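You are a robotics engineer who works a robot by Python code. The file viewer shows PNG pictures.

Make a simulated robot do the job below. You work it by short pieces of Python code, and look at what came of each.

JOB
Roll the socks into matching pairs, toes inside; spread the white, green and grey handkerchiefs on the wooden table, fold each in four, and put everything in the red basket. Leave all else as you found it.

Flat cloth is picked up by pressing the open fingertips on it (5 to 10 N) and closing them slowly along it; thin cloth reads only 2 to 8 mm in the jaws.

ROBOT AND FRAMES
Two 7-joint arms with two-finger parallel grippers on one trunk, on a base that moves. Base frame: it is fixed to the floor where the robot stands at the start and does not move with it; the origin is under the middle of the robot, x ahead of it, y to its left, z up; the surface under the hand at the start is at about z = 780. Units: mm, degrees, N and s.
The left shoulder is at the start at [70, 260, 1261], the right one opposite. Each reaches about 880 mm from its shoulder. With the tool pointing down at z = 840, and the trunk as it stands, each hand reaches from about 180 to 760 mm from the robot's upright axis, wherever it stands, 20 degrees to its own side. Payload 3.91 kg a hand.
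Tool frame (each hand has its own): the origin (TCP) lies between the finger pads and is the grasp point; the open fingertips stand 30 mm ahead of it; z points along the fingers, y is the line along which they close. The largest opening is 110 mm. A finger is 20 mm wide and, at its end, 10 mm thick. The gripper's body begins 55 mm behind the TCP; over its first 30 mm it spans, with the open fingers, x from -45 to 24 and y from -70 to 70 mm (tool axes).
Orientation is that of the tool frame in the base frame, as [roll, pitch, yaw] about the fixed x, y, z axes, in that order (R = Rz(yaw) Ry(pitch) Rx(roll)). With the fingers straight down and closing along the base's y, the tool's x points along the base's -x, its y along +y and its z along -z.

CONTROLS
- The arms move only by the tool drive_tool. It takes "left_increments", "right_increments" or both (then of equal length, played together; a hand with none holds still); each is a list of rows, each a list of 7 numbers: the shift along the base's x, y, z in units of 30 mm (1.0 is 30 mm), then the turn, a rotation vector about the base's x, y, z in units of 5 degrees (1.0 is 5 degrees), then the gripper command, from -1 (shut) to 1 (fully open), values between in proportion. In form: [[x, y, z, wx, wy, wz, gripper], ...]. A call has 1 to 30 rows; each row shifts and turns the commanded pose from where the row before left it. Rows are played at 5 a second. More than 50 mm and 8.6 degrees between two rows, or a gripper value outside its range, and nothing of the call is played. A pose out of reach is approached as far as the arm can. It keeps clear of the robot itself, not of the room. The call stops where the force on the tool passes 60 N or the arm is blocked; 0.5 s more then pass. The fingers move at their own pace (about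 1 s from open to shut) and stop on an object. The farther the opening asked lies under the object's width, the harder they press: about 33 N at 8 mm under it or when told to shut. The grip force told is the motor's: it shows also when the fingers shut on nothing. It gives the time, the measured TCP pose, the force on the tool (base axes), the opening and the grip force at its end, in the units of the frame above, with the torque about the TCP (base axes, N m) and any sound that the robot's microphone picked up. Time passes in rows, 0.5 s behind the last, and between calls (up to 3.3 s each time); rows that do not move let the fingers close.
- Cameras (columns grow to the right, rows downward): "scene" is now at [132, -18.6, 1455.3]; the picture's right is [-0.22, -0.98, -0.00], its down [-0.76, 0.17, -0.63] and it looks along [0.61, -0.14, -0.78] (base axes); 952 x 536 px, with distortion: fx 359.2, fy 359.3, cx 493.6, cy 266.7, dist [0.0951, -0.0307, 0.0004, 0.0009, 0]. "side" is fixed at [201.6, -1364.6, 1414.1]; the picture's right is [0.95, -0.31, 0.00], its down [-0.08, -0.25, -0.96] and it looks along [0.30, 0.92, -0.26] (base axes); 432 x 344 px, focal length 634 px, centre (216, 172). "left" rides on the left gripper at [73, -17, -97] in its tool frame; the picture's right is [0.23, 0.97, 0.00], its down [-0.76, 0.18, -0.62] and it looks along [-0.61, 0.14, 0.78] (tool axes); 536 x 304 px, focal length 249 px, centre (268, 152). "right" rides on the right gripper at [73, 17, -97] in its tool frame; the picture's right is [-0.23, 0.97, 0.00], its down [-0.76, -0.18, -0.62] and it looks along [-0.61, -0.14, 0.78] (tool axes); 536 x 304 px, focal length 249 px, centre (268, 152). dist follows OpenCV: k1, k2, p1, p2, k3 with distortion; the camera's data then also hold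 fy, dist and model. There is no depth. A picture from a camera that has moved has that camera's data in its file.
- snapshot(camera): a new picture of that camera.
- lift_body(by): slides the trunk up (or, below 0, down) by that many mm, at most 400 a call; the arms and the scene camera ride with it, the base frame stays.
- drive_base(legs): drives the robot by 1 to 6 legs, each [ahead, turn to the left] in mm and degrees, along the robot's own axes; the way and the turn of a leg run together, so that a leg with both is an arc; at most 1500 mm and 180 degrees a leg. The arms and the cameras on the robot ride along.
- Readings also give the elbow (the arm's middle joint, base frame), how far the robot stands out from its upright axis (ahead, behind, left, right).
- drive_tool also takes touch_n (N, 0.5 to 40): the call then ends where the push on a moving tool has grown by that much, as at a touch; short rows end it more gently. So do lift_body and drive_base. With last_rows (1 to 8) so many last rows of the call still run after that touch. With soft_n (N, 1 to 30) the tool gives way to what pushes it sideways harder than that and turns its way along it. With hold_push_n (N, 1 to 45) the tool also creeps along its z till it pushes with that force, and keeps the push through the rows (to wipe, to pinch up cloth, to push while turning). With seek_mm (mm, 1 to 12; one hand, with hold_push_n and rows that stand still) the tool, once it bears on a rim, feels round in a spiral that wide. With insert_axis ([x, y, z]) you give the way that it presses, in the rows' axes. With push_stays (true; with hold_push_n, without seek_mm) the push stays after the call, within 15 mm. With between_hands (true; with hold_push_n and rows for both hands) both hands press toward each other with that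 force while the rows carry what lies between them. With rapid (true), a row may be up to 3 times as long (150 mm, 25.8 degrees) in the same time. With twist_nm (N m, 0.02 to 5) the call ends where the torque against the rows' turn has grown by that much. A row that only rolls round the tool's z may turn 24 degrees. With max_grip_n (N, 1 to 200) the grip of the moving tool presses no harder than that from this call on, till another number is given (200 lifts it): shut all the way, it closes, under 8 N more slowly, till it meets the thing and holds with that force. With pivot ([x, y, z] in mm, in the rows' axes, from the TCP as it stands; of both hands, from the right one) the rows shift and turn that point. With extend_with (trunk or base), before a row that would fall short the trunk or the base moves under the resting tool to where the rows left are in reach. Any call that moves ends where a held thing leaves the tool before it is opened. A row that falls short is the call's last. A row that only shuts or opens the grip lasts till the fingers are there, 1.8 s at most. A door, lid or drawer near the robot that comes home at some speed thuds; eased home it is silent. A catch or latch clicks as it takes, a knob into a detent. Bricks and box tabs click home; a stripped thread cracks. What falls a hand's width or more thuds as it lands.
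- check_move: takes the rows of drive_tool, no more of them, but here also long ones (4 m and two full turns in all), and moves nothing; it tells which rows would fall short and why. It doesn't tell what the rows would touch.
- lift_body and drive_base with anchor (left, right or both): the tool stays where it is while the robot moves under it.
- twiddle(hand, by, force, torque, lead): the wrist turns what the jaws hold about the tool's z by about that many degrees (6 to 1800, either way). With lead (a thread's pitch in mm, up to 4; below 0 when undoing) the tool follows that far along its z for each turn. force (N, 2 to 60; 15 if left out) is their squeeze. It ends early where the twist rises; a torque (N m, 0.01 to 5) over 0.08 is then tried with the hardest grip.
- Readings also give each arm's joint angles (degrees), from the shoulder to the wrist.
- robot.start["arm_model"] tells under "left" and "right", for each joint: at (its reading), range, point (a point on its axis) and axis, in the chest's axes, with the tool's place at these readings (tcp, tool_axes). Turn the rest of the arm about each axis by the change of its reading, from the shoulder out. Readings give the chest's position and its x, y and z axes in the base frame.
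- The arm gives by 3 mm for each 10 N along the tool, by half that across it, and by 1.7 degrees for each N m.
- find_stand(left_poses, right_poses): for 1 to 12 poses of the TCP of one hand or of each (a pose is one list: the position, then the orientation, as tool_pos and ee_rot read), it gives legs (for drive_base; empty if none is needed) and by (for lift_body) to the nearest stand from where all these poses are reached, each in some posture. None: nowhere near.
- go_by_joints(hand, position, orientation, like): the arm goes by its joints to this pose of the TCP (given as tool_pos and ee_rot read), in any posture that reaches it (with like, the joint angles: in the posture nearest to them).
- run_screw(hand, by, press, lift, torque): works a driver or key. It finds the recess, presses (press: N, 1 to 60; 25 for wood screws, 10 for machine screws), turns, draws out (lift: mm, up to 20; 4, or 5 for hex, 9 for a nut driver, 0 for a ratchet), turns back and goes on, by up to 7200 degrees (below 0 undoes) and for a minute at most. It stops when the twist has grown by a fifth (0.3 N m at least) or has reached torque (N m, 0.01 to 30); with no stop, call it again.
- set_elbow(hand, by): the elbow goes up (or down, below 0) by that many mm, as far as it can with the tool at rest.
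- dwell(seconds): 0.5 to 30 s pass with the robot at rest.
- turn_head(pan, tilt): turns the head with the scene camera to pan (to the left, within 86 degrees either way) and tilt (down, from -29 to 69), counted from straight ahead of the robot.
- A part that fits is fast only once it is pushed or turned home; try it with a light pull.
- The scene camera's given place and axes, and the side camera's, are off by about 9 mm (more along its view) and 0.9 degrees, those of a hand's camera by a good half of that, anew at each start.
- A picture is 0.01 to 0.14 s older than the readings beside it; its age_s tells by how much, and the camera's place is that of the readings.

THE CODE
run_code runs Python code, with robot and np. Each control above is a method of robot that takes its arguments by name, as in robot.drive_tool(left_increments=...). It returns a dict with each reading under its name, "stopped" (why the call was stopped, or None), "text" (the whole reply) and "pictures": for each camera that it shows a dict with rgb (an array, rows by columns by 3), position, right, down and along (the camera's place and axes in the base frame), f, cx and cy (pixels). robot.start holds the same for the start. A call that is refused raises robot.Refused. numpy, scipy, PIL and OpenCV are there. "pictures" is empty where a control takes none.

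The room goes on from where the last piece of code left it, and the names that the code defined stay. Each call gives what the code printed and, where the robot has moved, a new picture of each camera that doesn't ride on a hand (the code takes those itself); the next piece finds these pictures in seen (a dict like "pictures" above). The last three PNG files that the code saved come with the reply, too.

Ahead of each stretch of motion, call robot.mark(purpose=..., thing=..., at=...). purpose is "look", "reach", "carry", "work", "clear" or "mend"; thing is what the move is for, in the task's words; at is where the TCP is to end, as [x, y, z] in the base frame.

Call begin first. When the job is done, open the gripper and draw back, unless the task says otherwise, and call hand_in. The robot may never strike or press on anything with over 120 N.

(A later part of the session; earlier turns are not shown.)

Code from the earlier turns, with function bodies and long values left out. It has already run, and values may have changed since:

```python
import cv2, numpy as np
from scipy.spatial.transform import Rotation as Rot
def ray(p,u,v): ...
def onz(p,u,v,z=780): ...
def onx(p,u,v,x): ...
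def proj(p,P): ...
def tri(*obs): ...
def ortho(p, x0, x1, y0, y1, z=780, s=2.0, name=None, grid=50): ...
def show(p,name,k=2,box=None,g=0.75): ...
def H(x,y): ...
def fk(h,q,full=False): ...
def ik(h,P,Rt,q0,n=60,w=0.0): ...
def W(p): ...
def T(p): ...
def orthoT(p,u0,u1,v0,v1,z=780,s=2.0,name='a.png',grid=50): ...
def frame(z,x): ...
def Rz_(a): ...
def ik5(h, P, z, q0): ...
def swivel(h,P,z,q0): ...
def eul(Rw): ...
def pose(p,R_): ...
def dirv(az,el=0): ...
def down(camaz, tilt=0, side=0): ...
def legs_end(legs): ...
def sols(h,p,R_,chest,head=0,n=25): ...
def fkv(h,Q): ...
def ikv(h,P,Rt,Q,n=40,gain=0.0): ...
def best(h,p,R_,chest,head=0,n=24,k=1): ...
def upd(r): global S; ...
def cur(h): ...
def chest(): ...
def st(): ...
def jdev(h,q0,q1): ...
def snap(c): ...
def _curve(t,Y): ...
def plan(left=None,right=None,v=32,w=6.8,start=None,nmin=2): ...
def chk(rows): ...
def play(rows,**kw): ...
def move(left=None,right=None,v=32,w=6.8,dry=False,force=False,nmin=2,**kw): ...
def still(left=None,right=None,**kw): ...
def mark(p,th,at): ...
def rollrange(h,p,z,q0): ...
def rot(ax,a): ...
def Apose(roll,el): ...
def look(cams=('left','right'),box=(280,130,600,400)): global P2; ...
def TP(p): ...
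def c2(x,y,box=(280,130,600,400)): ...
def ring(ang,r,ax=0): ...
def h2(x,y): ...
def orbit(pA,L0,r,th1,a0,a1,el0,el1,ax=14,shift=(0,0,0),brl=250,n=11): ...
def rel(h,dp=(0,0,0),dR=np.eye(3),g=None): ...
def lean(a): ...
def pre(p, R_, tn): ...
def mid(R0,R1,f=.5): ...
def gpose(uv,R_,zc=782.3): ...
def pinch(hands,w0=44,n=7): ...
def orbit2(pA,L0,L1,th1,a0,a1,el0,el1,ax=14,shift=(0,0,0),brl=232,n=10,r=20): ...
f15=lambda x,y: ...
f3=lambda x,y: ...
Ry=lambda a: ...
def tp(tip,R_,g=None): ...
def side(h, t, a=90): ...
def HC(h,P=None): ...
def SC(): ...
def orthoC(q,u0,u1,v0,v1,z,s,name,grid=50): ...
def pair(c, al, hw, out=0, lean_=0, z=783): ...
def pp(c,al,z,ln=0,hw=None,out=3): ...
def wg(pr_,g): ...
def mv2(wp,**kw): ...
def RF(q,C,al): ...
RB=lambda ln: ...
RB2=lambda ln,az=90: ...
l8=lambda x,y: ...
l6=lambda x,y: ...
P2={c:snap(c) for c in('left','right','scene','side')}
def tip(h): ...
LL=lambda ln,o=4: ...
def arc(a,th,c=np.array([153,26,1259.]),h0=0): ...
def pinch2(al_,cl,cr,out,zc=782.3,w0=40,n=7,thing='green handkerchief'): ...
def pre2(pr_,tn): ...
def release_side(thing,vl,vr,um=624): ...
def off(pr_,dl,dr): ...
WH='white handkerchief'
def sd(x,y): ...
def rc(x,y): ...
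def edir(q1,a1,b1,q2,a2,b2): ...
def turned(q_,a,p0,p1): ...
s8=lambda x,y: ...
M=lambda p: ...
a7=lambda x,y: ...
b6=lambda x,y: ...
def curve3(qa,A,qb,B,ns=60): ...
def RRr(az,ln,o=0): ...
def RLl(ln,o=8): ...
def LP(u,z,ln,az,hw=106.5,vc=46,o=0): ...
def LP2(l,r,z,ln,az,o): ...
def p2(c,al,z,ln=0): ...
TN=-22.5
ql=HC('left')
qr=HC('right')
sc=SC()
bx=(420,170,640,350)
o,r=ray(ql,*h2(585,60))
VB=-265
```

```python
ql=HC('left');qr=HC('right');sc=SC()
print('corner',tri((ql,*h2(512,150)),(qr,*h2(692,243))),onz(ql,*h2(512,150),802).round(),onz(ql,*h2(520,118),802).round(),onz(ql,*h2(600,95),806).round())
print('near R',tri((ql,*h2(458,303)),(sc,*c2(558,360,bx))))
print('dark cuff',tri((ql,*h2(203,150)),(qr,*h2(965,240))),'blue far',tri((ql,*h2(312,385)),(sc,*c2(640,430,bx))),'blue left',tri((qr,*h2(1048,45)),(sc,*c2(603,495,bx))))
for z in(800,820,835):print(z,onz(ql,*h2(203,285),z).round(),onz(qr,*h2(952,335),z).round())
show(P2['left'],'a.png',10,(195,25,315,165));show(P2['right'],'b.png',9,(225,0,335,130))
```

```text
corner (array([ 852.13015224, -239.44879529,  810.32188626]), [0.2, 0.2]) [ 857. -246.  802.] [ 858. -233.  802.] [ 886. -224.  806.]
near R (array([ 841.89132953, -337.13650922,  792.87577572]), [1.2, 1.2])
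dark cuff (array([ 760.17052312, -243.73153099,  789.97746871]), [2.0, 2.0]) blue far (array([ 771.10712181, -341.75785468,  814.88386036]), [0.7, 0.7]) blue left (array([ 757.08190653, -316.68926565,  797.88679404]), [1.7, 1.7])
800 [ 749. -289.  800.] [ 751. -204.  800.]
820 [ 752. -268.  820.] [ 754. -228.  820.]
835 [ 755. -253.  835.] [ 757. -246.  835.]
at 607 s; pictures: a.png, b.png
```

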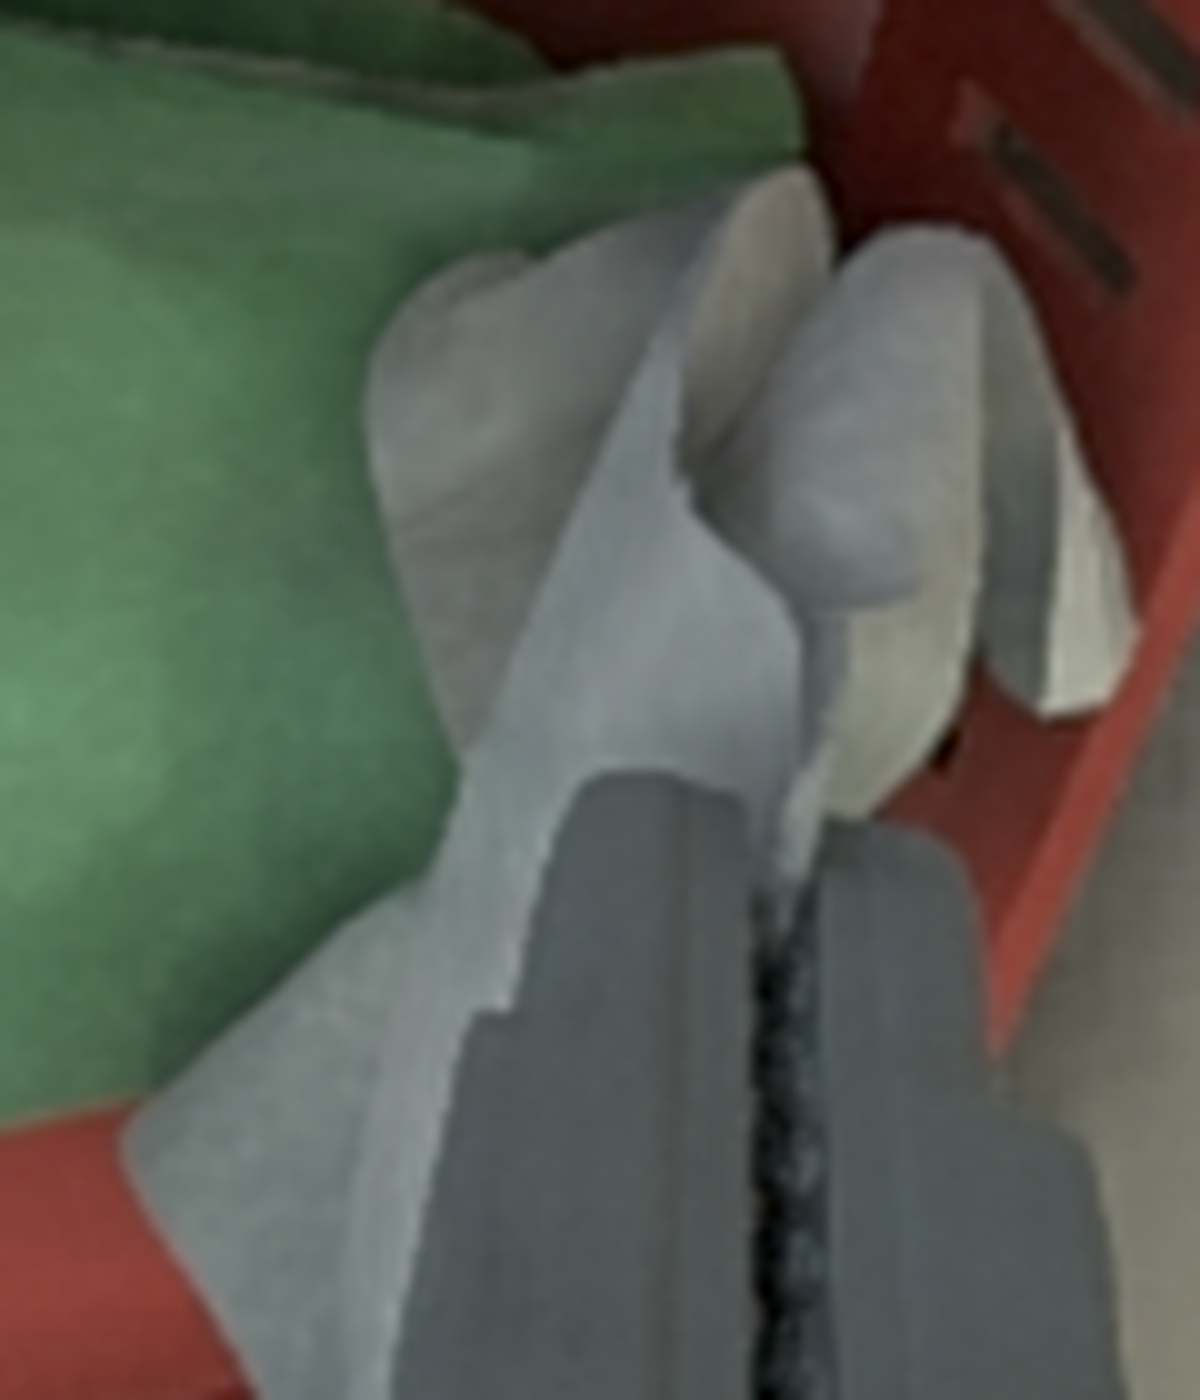

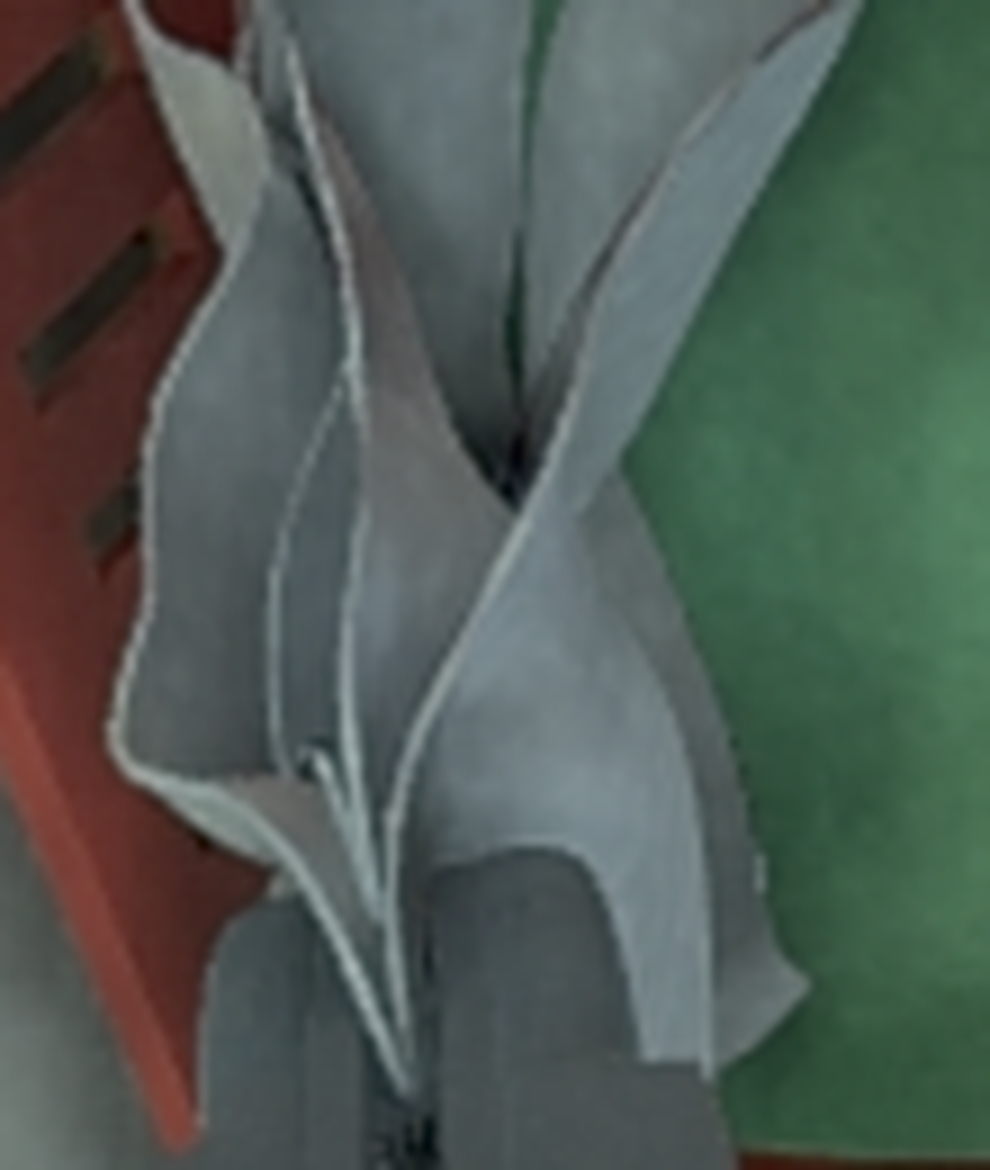

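```python
def p2r(c,z,ln,r):
    Q=Rot.from_euler('x',r,degrees=True).as_matrix();o=np.array([c[0],c[1],z],float)
    return tuple((o+Q@(p-o),Q@R_,g) for p,R_,g in p2(c,0,z,ln))
mv2([p2r((818,VB),881,28,5),p2r((792,VB),882,25,8),p2r((776,VB),880,23,8)],v=11)
st();look(box=(420,170,640,350))
```

```text
> left joints allow a turn about the tool's z of: [280.0, -250.0]
  > right joints allow a turn about the tool's z of: [260.0, -230.0]
t 608.5 stopped None chest [ 153.   25. 1259.] -22.5
  left [ 764.5 -223.9  913. ] z [ 0.38 -0.1  -0.92] x [ 0.09  0.99 -0.07] F [-0.3 -1.  -0.1] open 2.5 grip 33.3 q [89, -9, -116, 56, -62, -9, 86] elb [ 625.   19. 1241.]
  right [ 765.  -313.8  899.9] z [ 0.39  0.35 -0.85] x [ 0.09 -0.94 -0.34] F [-0.4  0.6 -0.2] open 2.5 grip 33.1 q [86, 13, -115, 58, -34, 16, 32] elb [ 440. -438. 1217.]
at 609 s; pictures: scene, side, a.png, b.png, c.png
```

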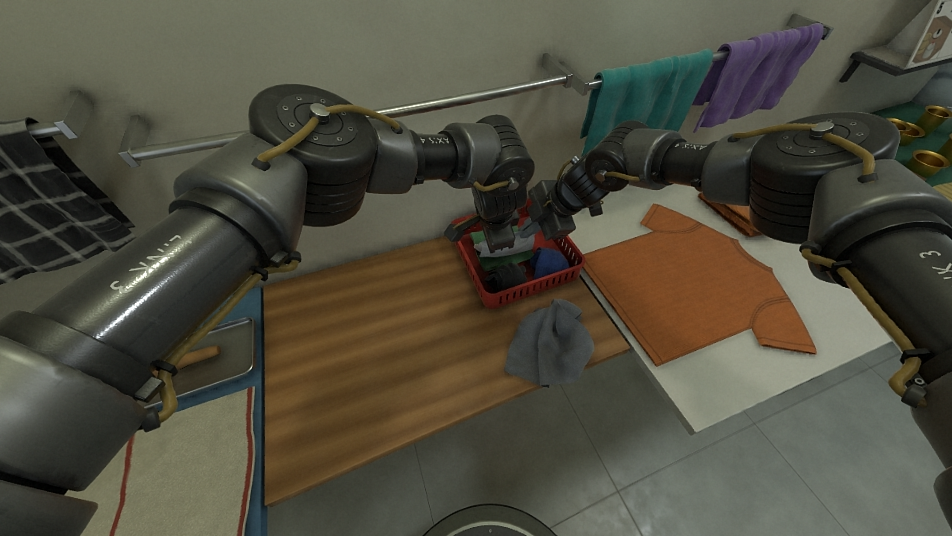

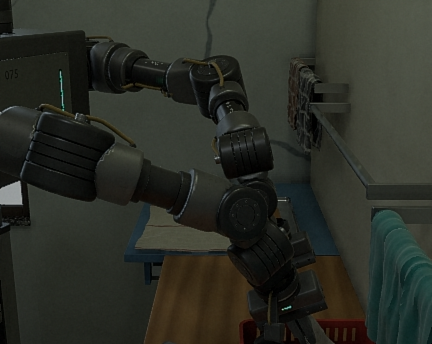

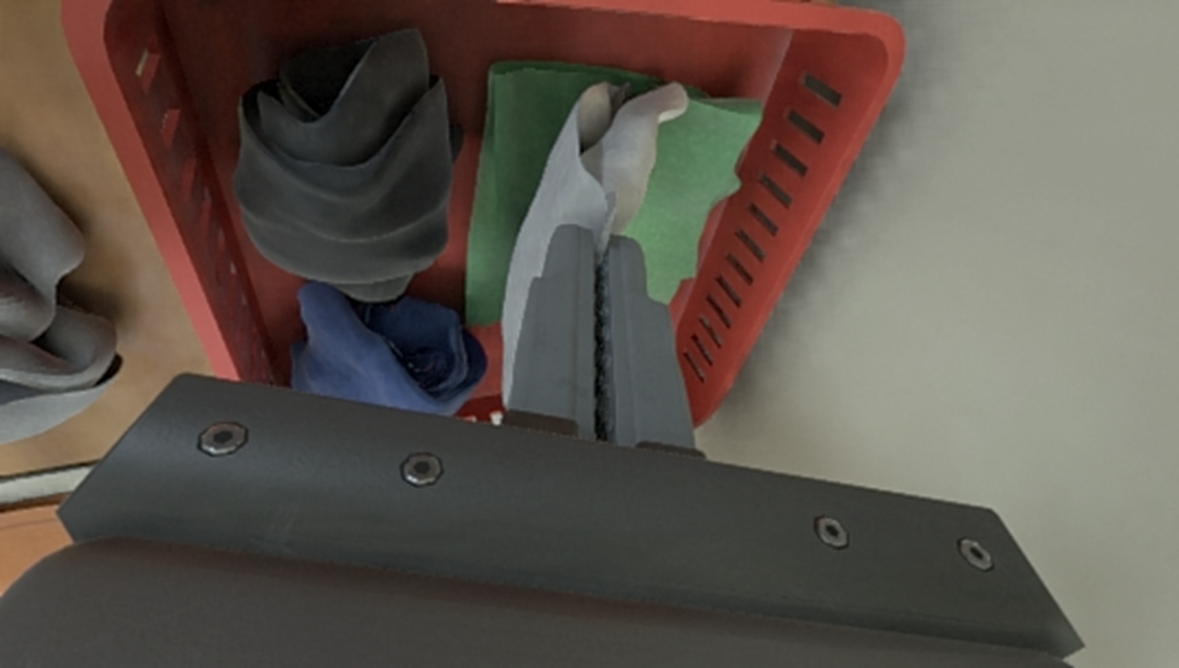

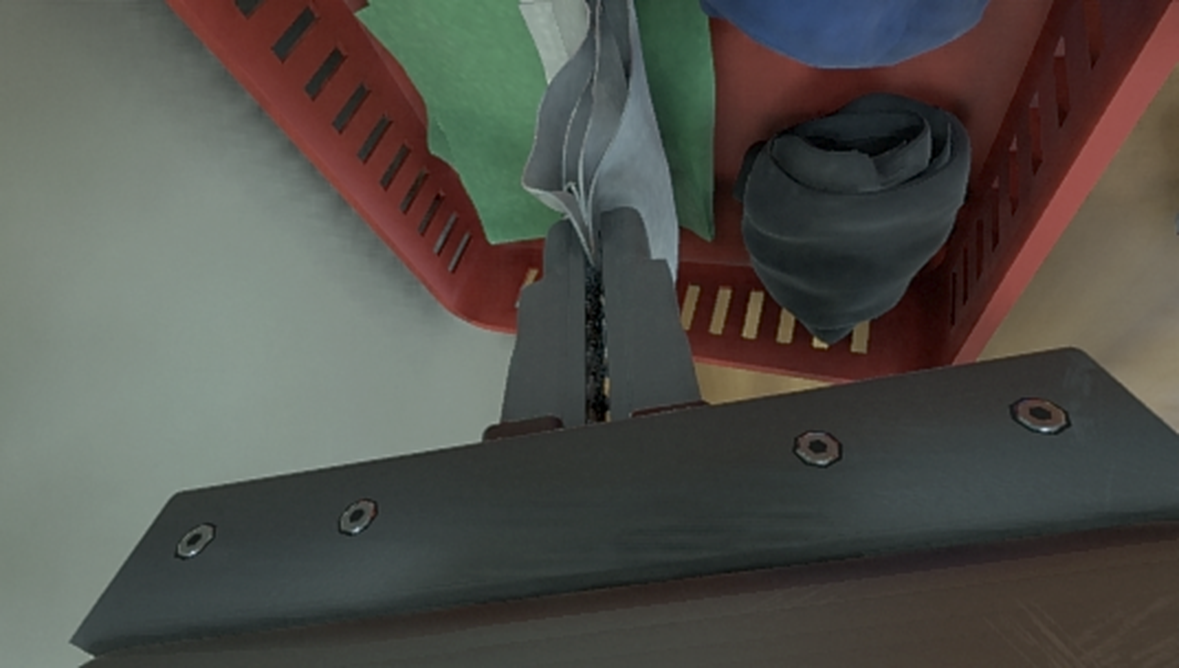

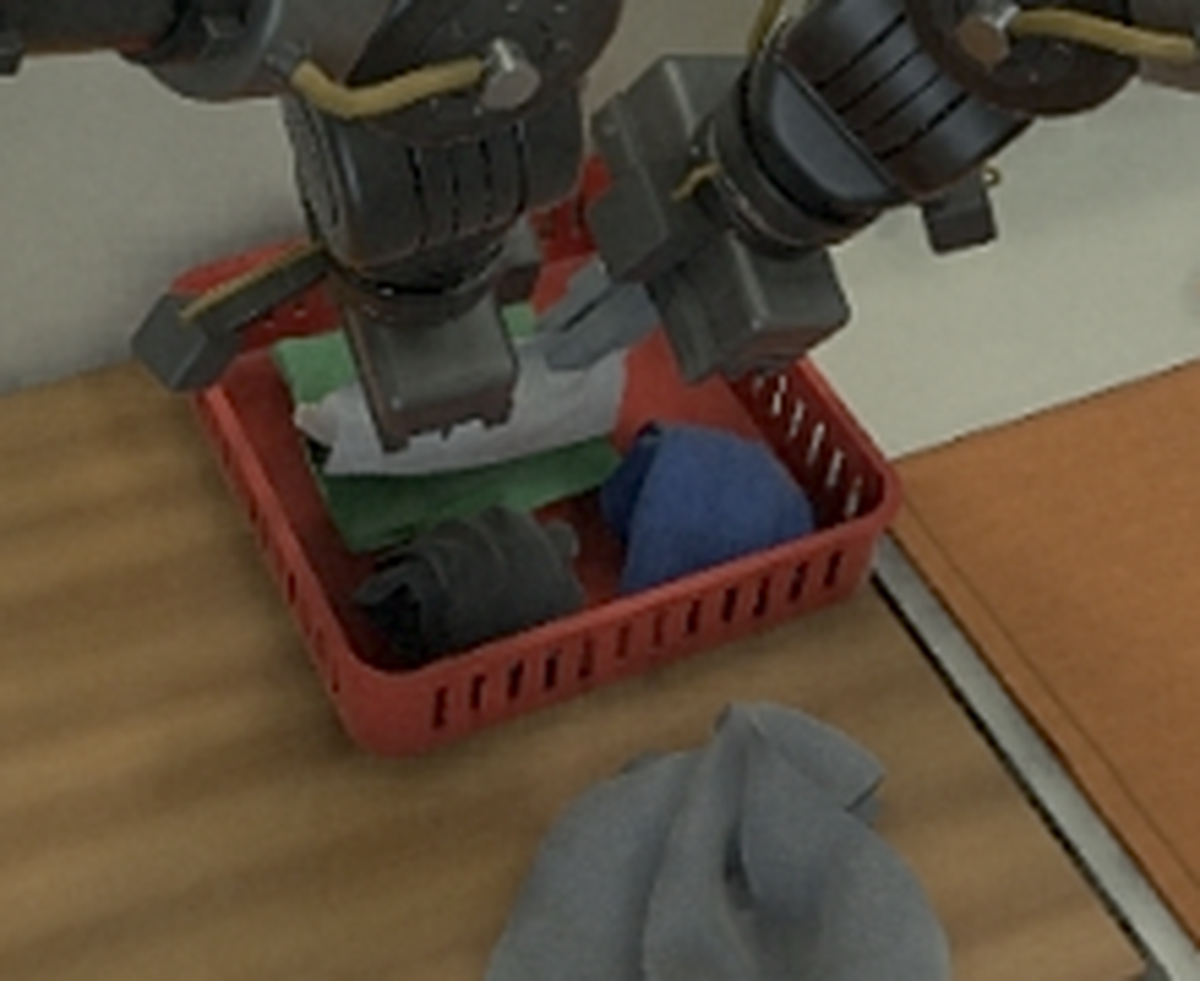

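```python
wp=[p2r((784,VB),905,28,8),p2r((812,VB),932,38,8),p2r((855,VB),938,48,8),p2r((886,VB),924,55,8)]
mv2(wp,v=18,dry=True)
mark('mend',WH,wp[-1][0][0])
mv2(wp,v=18);st();look(box=(420,170,640,350))
```

```text
rows 8 every row is in reach
  > left joints allow a turn about the tool's z of: [270.0, -260.0]
  > right joints allow a turn about the tool's z of: [270.0, -220.0]
t 610.6 stopped None chest [ 153.   26. 1259.] -22.5
  left [ 862.3 -222.3  947.8] z [ 0.8  -0.15 -0.59] x [0.18 0.98 0.01] F [-0.8 -0.7 -0.7] open 2.5 grip 33.0 q [88, -8, -123, 54, -51, -36, 77] elb [ 627.   23. 1230.]
  right [ 861.8 -311.6  935. ] z [ 0.8   0.3  -0.52] x [ 0.19 -0.95 -0.26] F [-0.7 -0.   0. ] open 2.5 grip 33.1 q [78, 12, -111, 52, -6, 2, 22] elb [ 438. -427. 1172.]
at 611 s; pictures: scene, side, a.png, b.png, c.png
```

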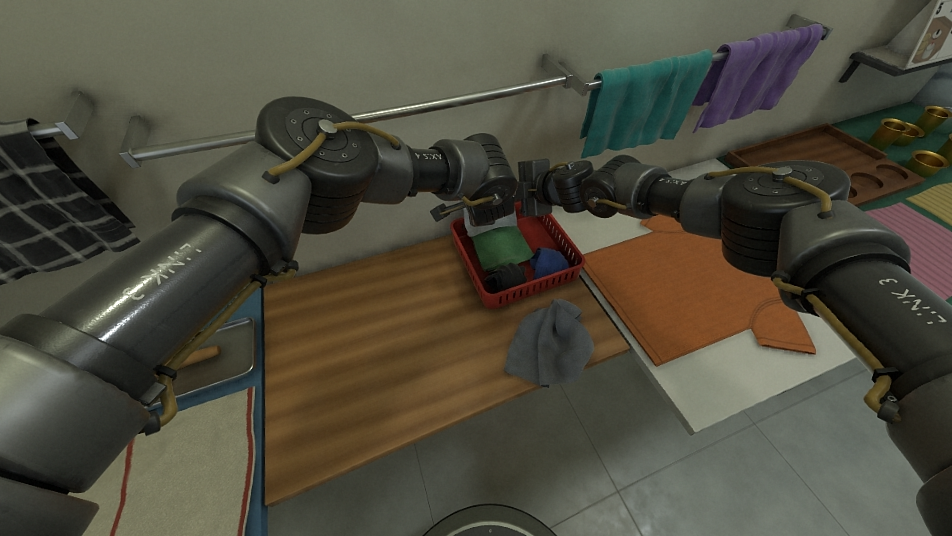

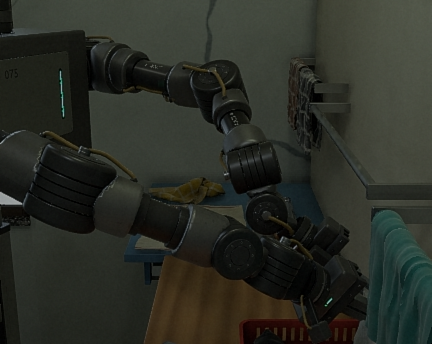

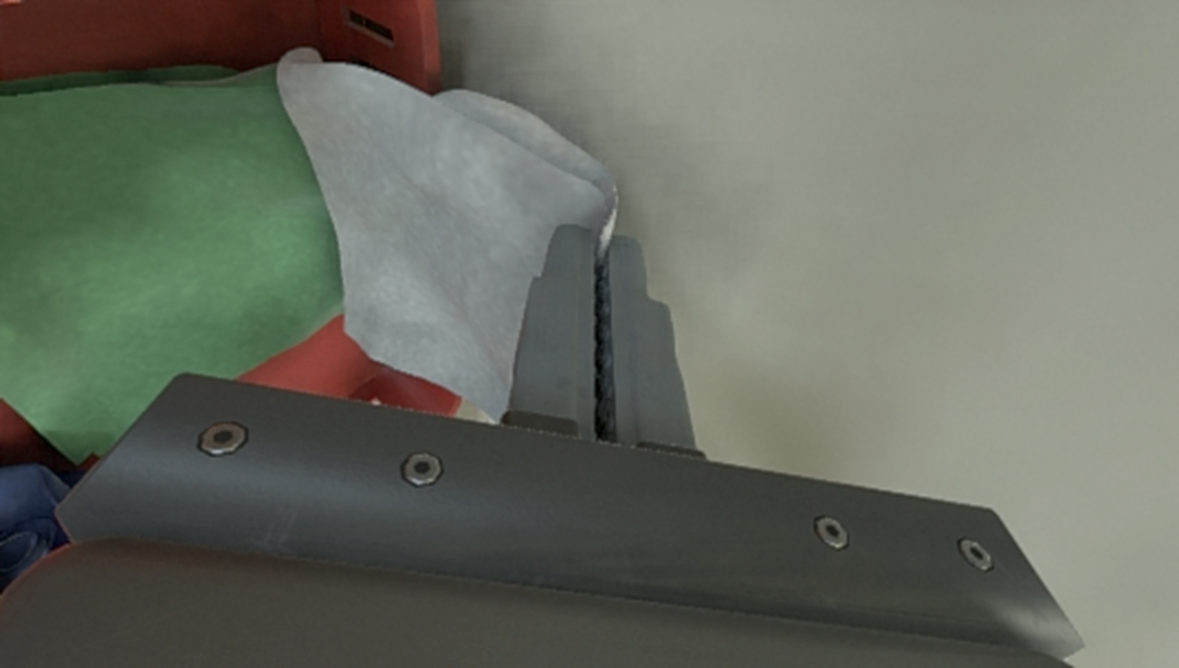

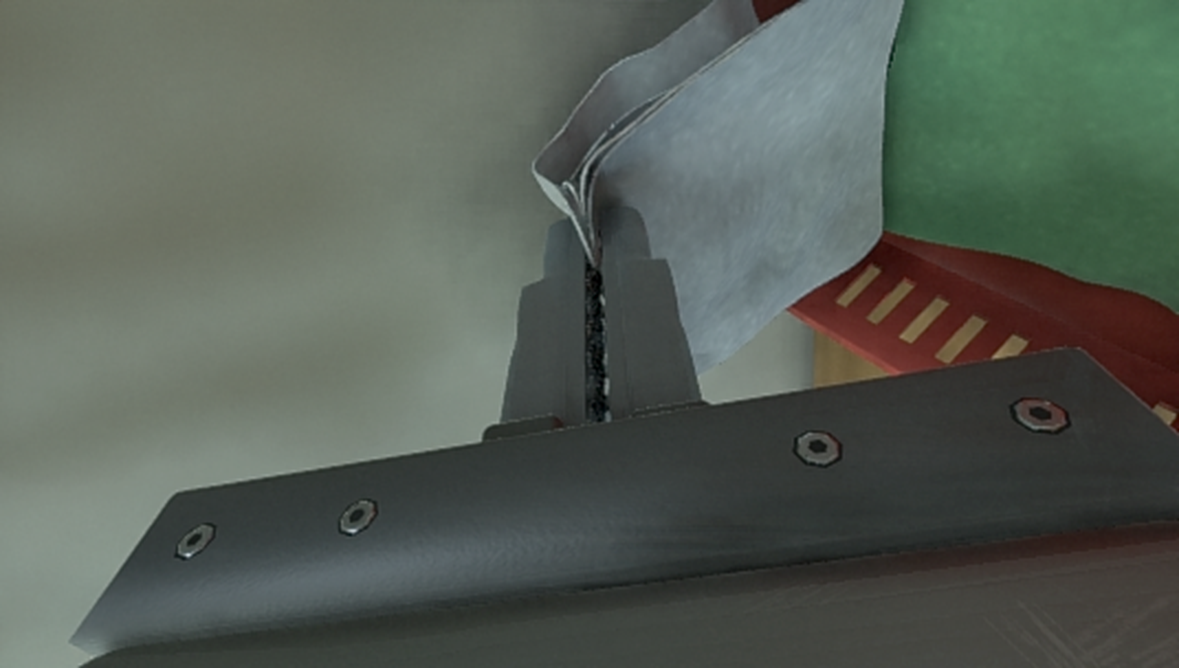

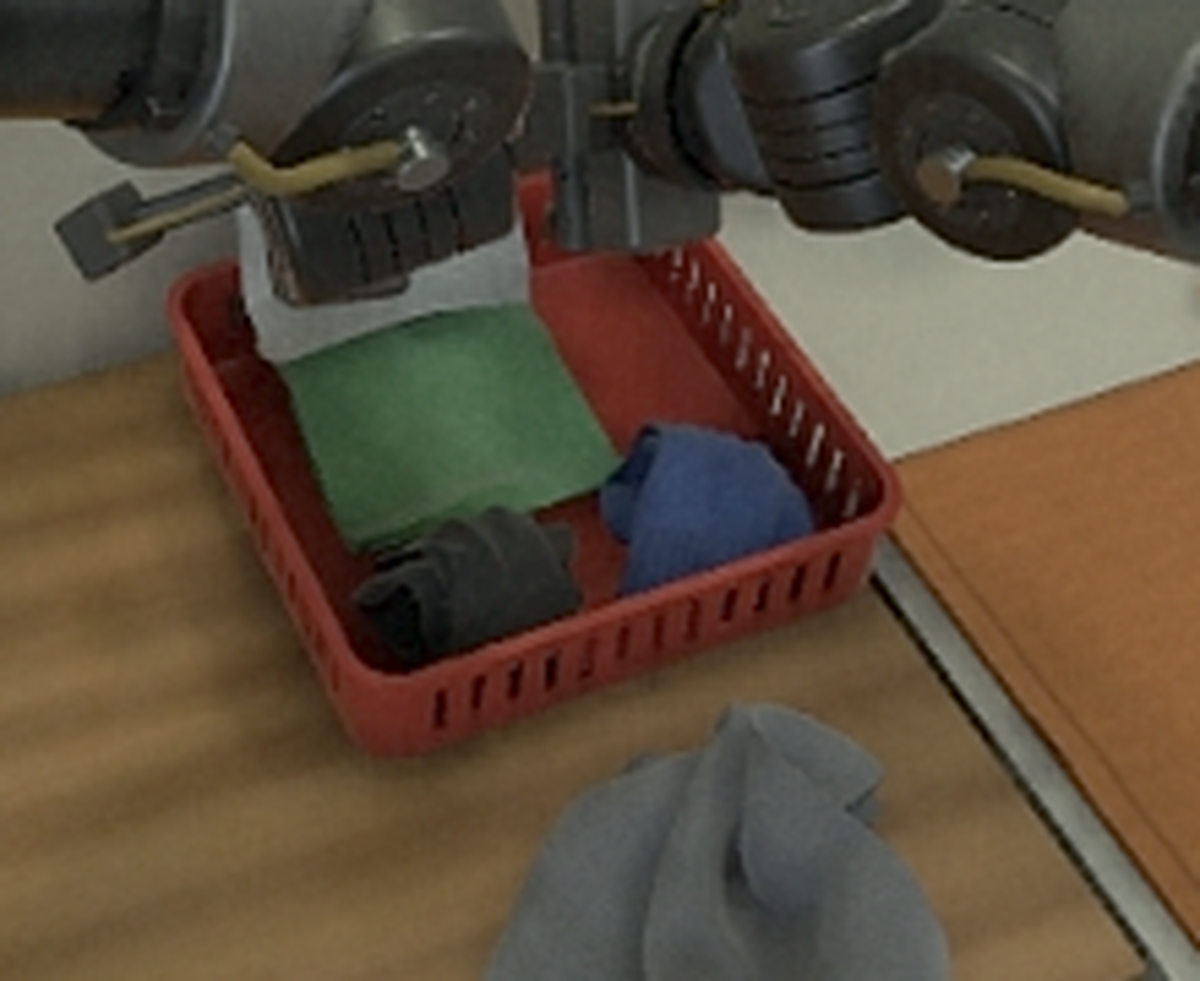

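```python
st();print(tip('left').round(1),tip('right').round(1));look(box=(330,130,650,370))
```

```text
t 610.6 stopped None chest [ 153.   26. 1259.] -22.5
  left [ 862.3 -222.3  947.8] z [ 0.8  -0.15 -0.59] x [0.18 0.98 0.01] F [-0.8 -0.7 -0.7] open 2.5 grip 33.0 q [88, -8, -123, 54, -51, -36, 77] elb [ 627.   23. 1230.]
  right [ 861.8 -311.6  935. ] z [ 0.8   0.3  -0.52] x [ 0.19 -0.95 -0.26] F [-0.7 -0.   0. ] open 2.5 grip 33.1 q [78, 12, -111, 52, -6, 2, 22] elb [ 438. -427. 1172.]
[ 886.2 -226.6  930.2] [ 885.7 -302.6  919.3]
at 612 s; pictures: a.png, b.png, c.png
```

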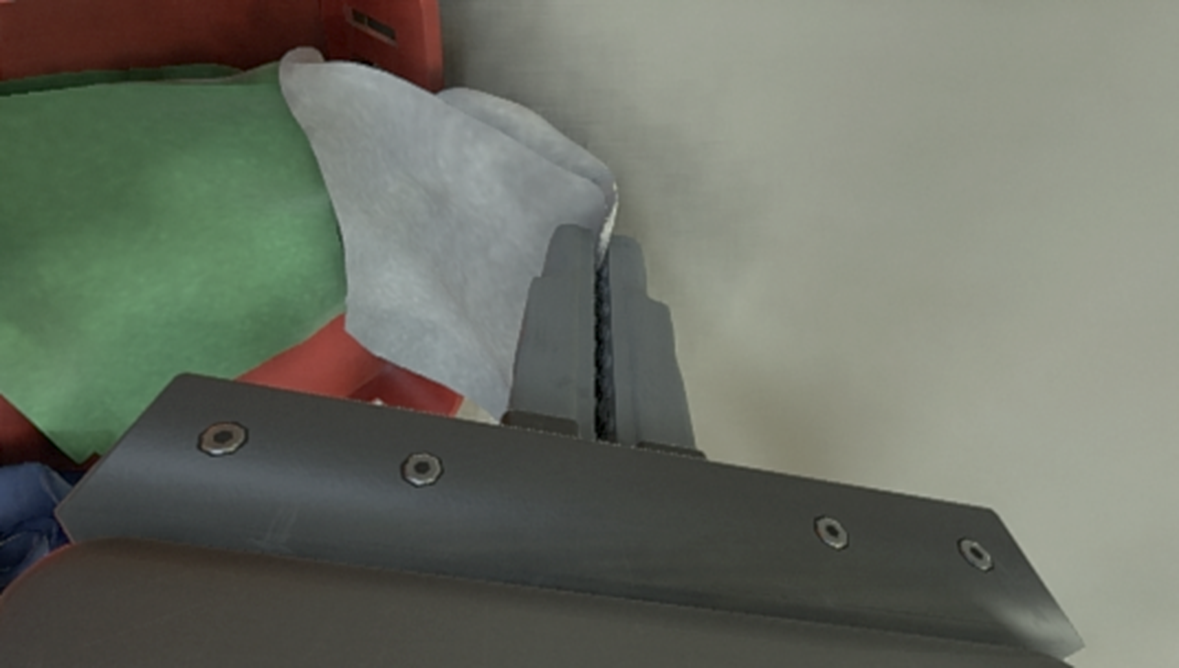

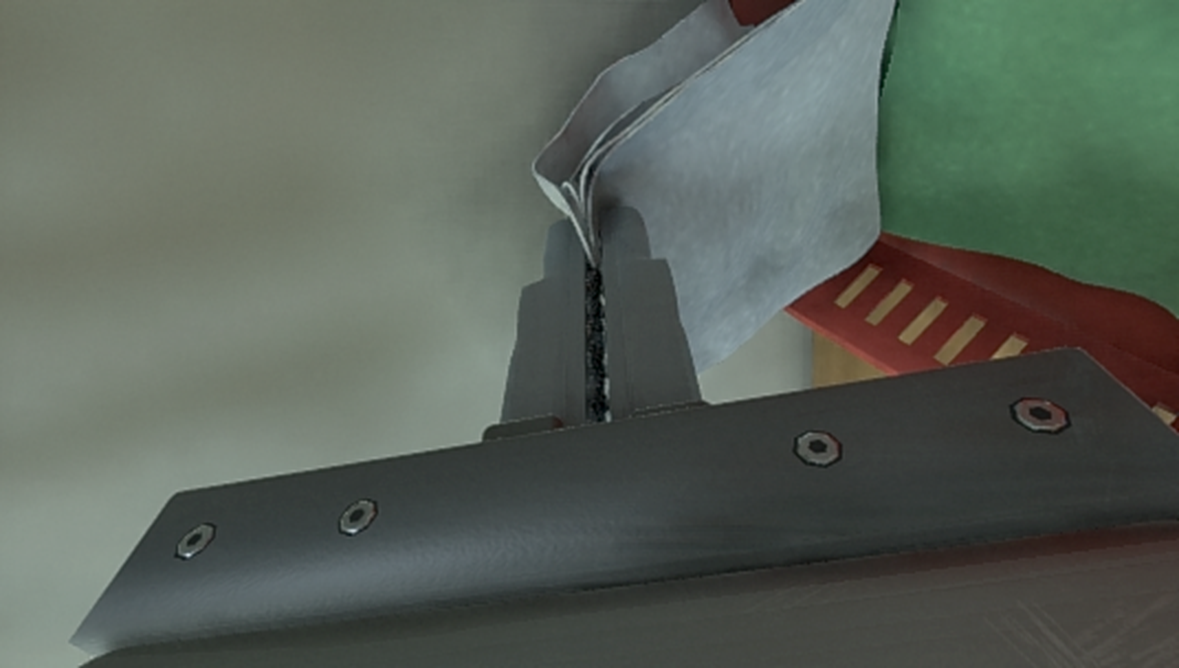

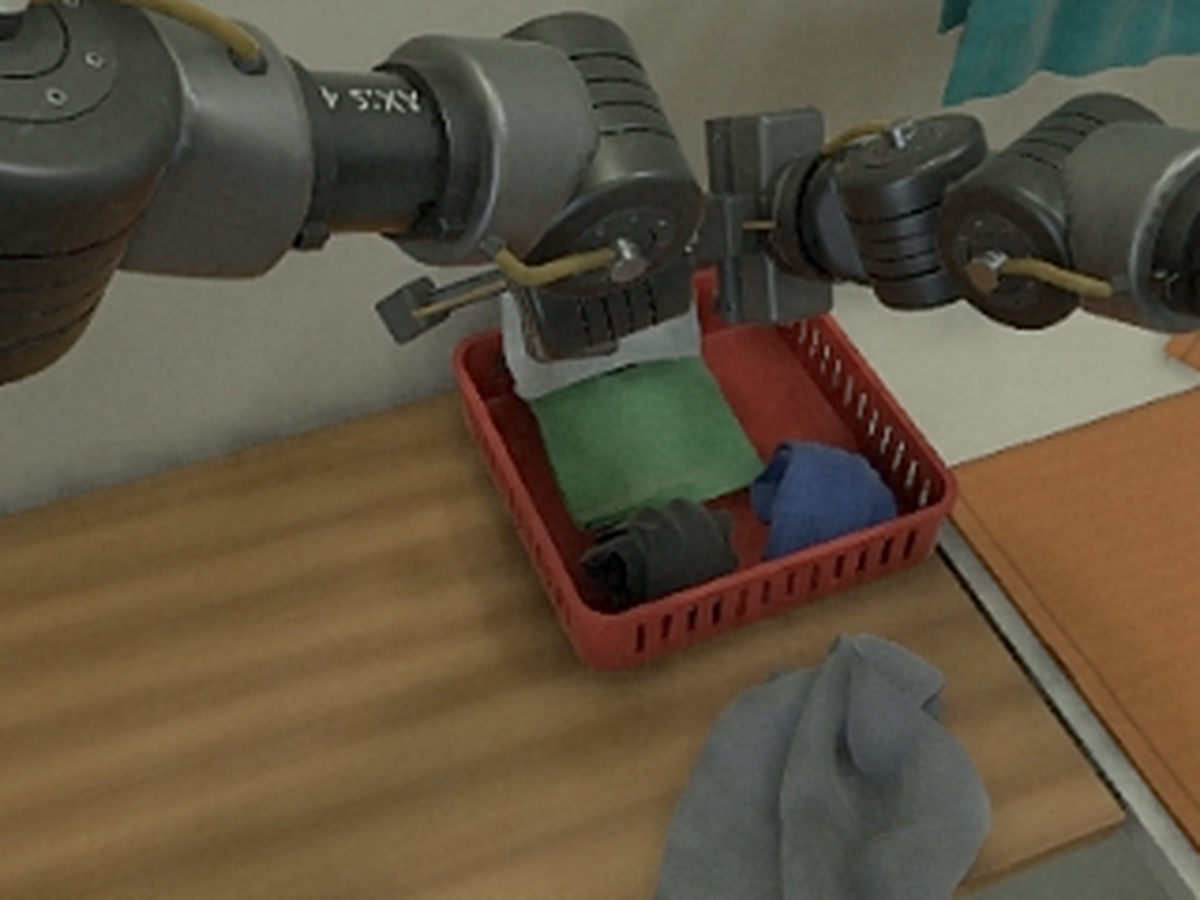

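```python
mark('carry','white handkerchief',(790,VB,840))
mv2([p2r((884,VB),914,55,7),p2r((864,VB),903,50,5),p2r((848,VB),893,45,4)],v=9);st();look(box=(330,130,650,370))
```

```text
> left joints allow a turn about the tool's z of: [270.0, -250.0]
  > right joints allow a turn about the tool's z of: [270.0, -220.0]
t 613.3 stopped None chest [ 153.   26. 1259.] -22.5
  left [ 827.5 -221.3  915.6] z [ 0.69 -0.17 -0.7 ] x [ 0.16  0.98 -0.09] F [-0.4 -1.1 -0.1] open 2.5 grip 33.1 q [86, -6, -118, 58, -52, -34, 81] elb [ 634.   36. 1218.]
  right [ 827.6 -311.7  910.1] z [ 0.69  0.27 -0.67] x [ 0.16 -0.96 -0.23] F [-0.3  0.5  0.1] open 2.5 grip 33.3 q [81, 13, -113, 57, -17, 1, 24] elb [ 436. -435. 1188.]
at 613 s; pictures: scene, side, a.png, b.png, c.png
```

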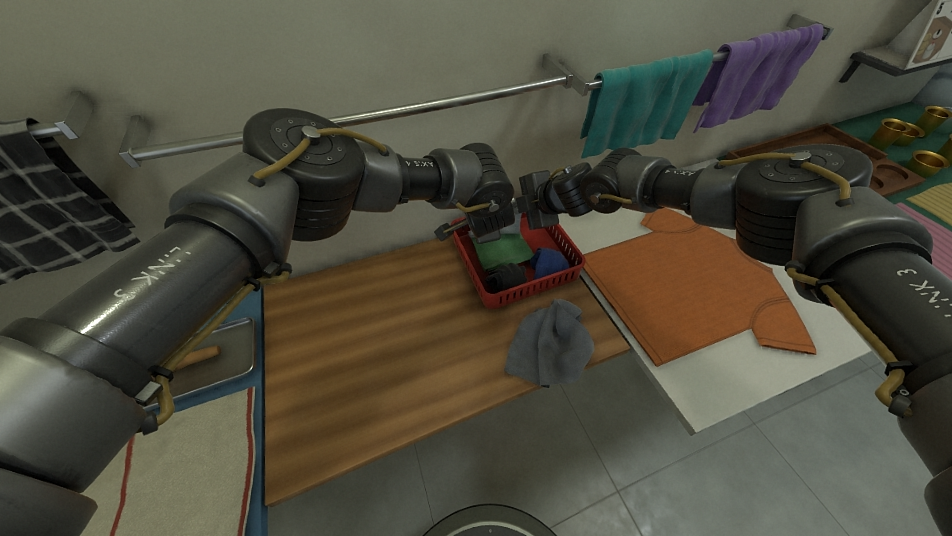

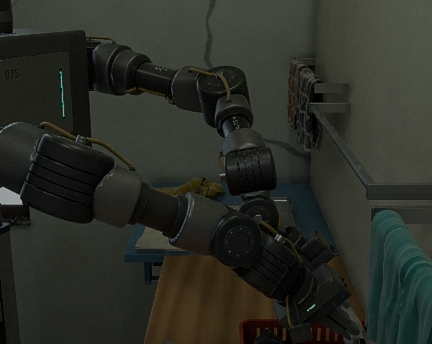

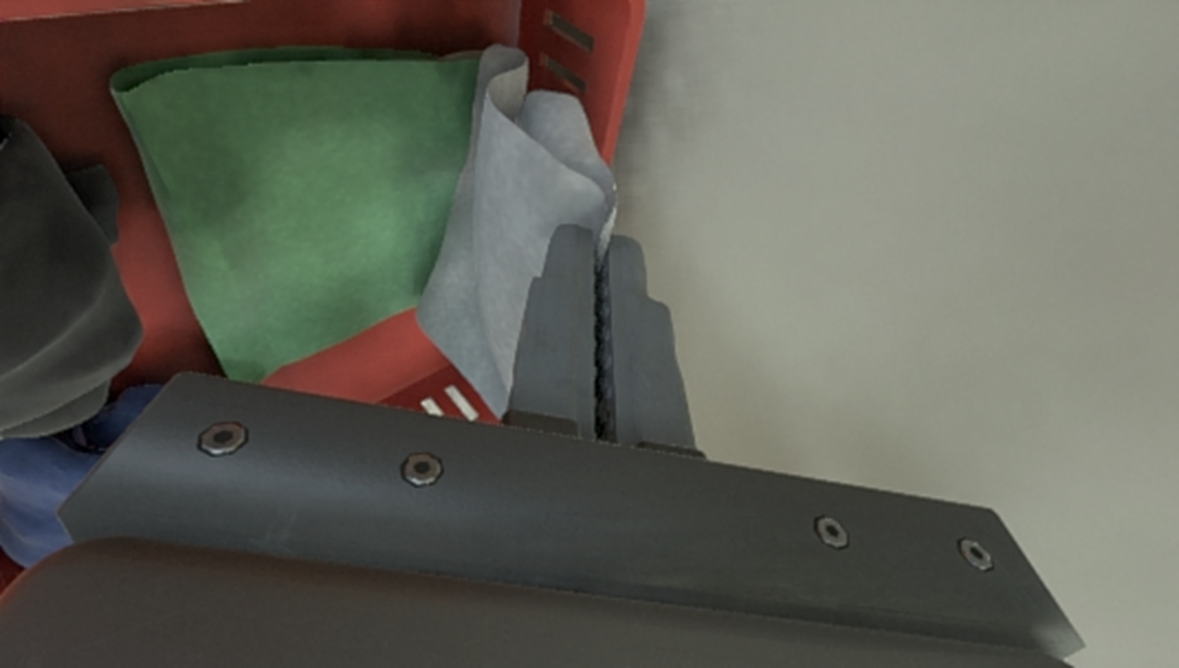

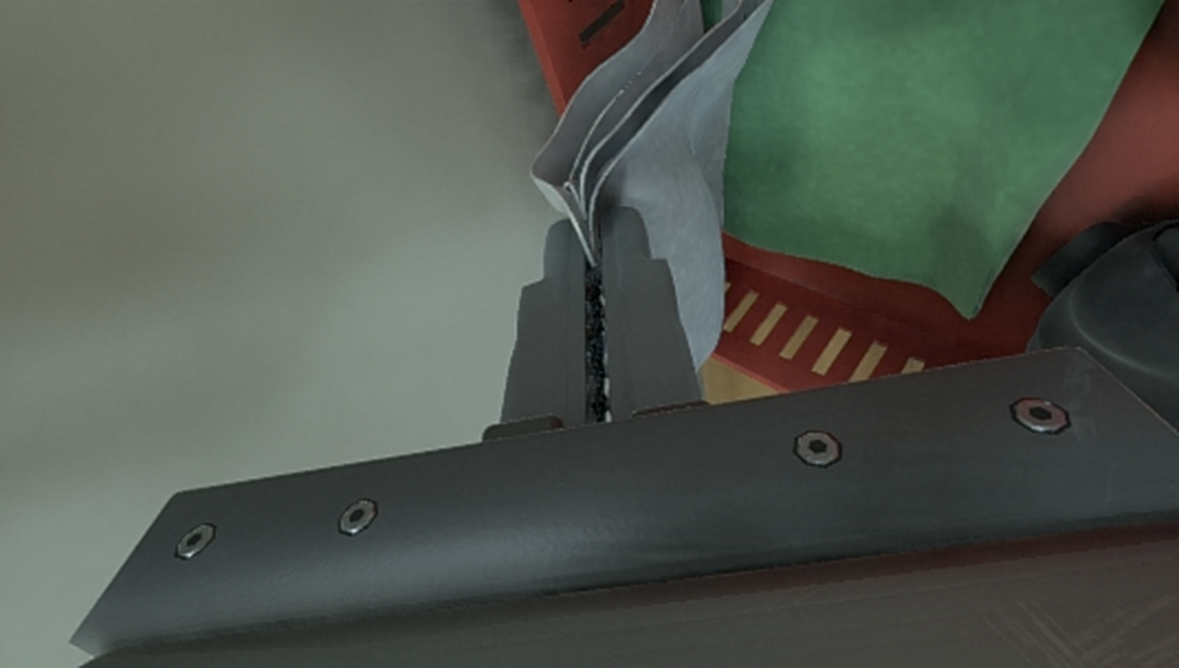

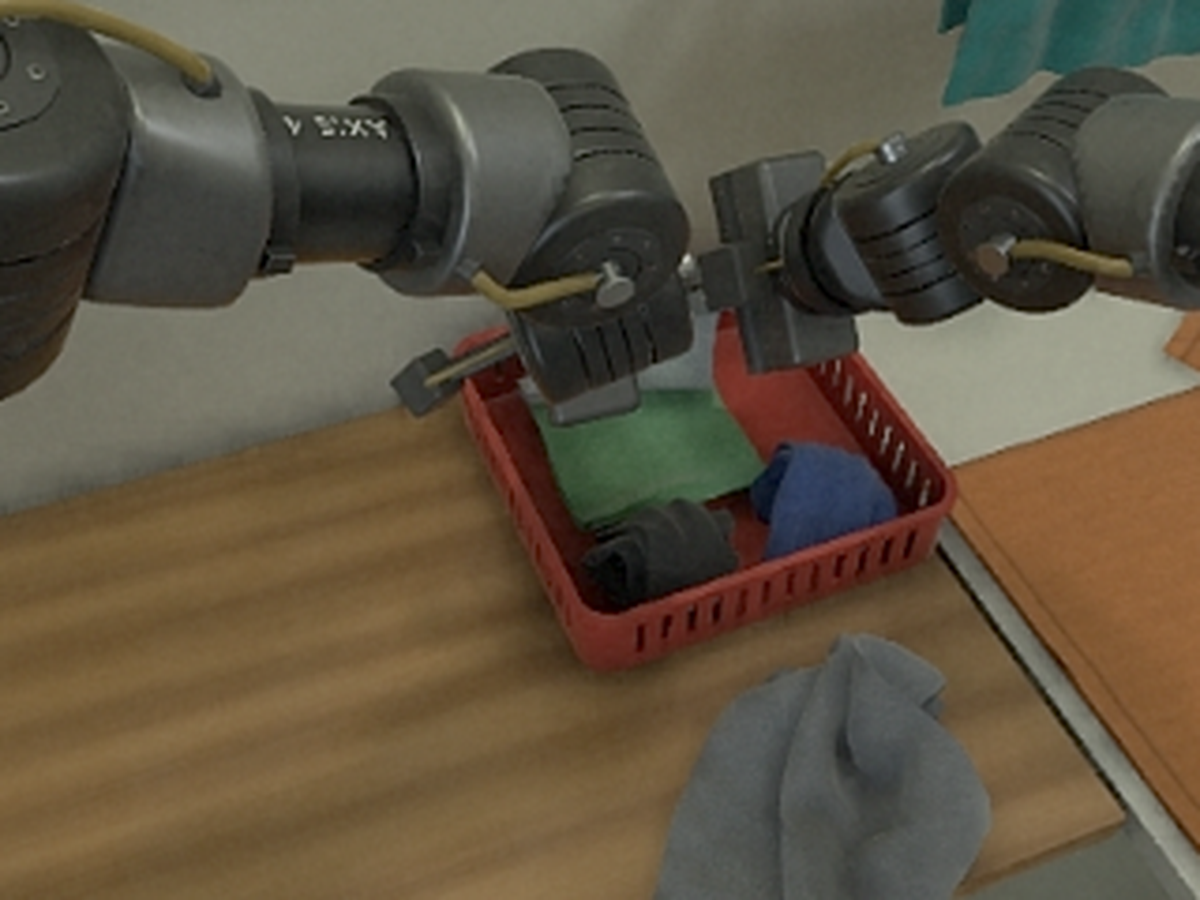

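```python
mv2([p2r((833,VB),880,39,2.5),p2r((817,VB),862,32,1)],v=9);st();look(box=(330,130,650,370))
```

```text
> left joints allow a turn about the tool's z of: [270.0, -240.0]
  > right joints allow a turn about the tool's z of: [270.0, -220.0]
t 614.7 stopped None chest [ 153.   26. 1259.] -22.5
  left [ 801.7 -220.6  887.8] z [ 0.51 -0.21 -0.83] x [ 0.12  0.98 -0.18] F [-0.2 -0.8  0.2] open 2.5 grip 33.5 q [84, -3, -113, 58, -52, -24, 80] elb [ 642.   51. 1205.]
  right [ 801.7 -310.8  886.2] z [ 0.52  0.24 -0.82] x [ 0.12 -0.97 -0.21] F [-0.4  0.2 -0.2] open 2.5 grip 33.0 q [83, 10, -115, 54, -29, 7, 27] elb [ 450. -416. 1199.]
at 615 s; pictures: scene, side, a.png, b.png, c.png
```

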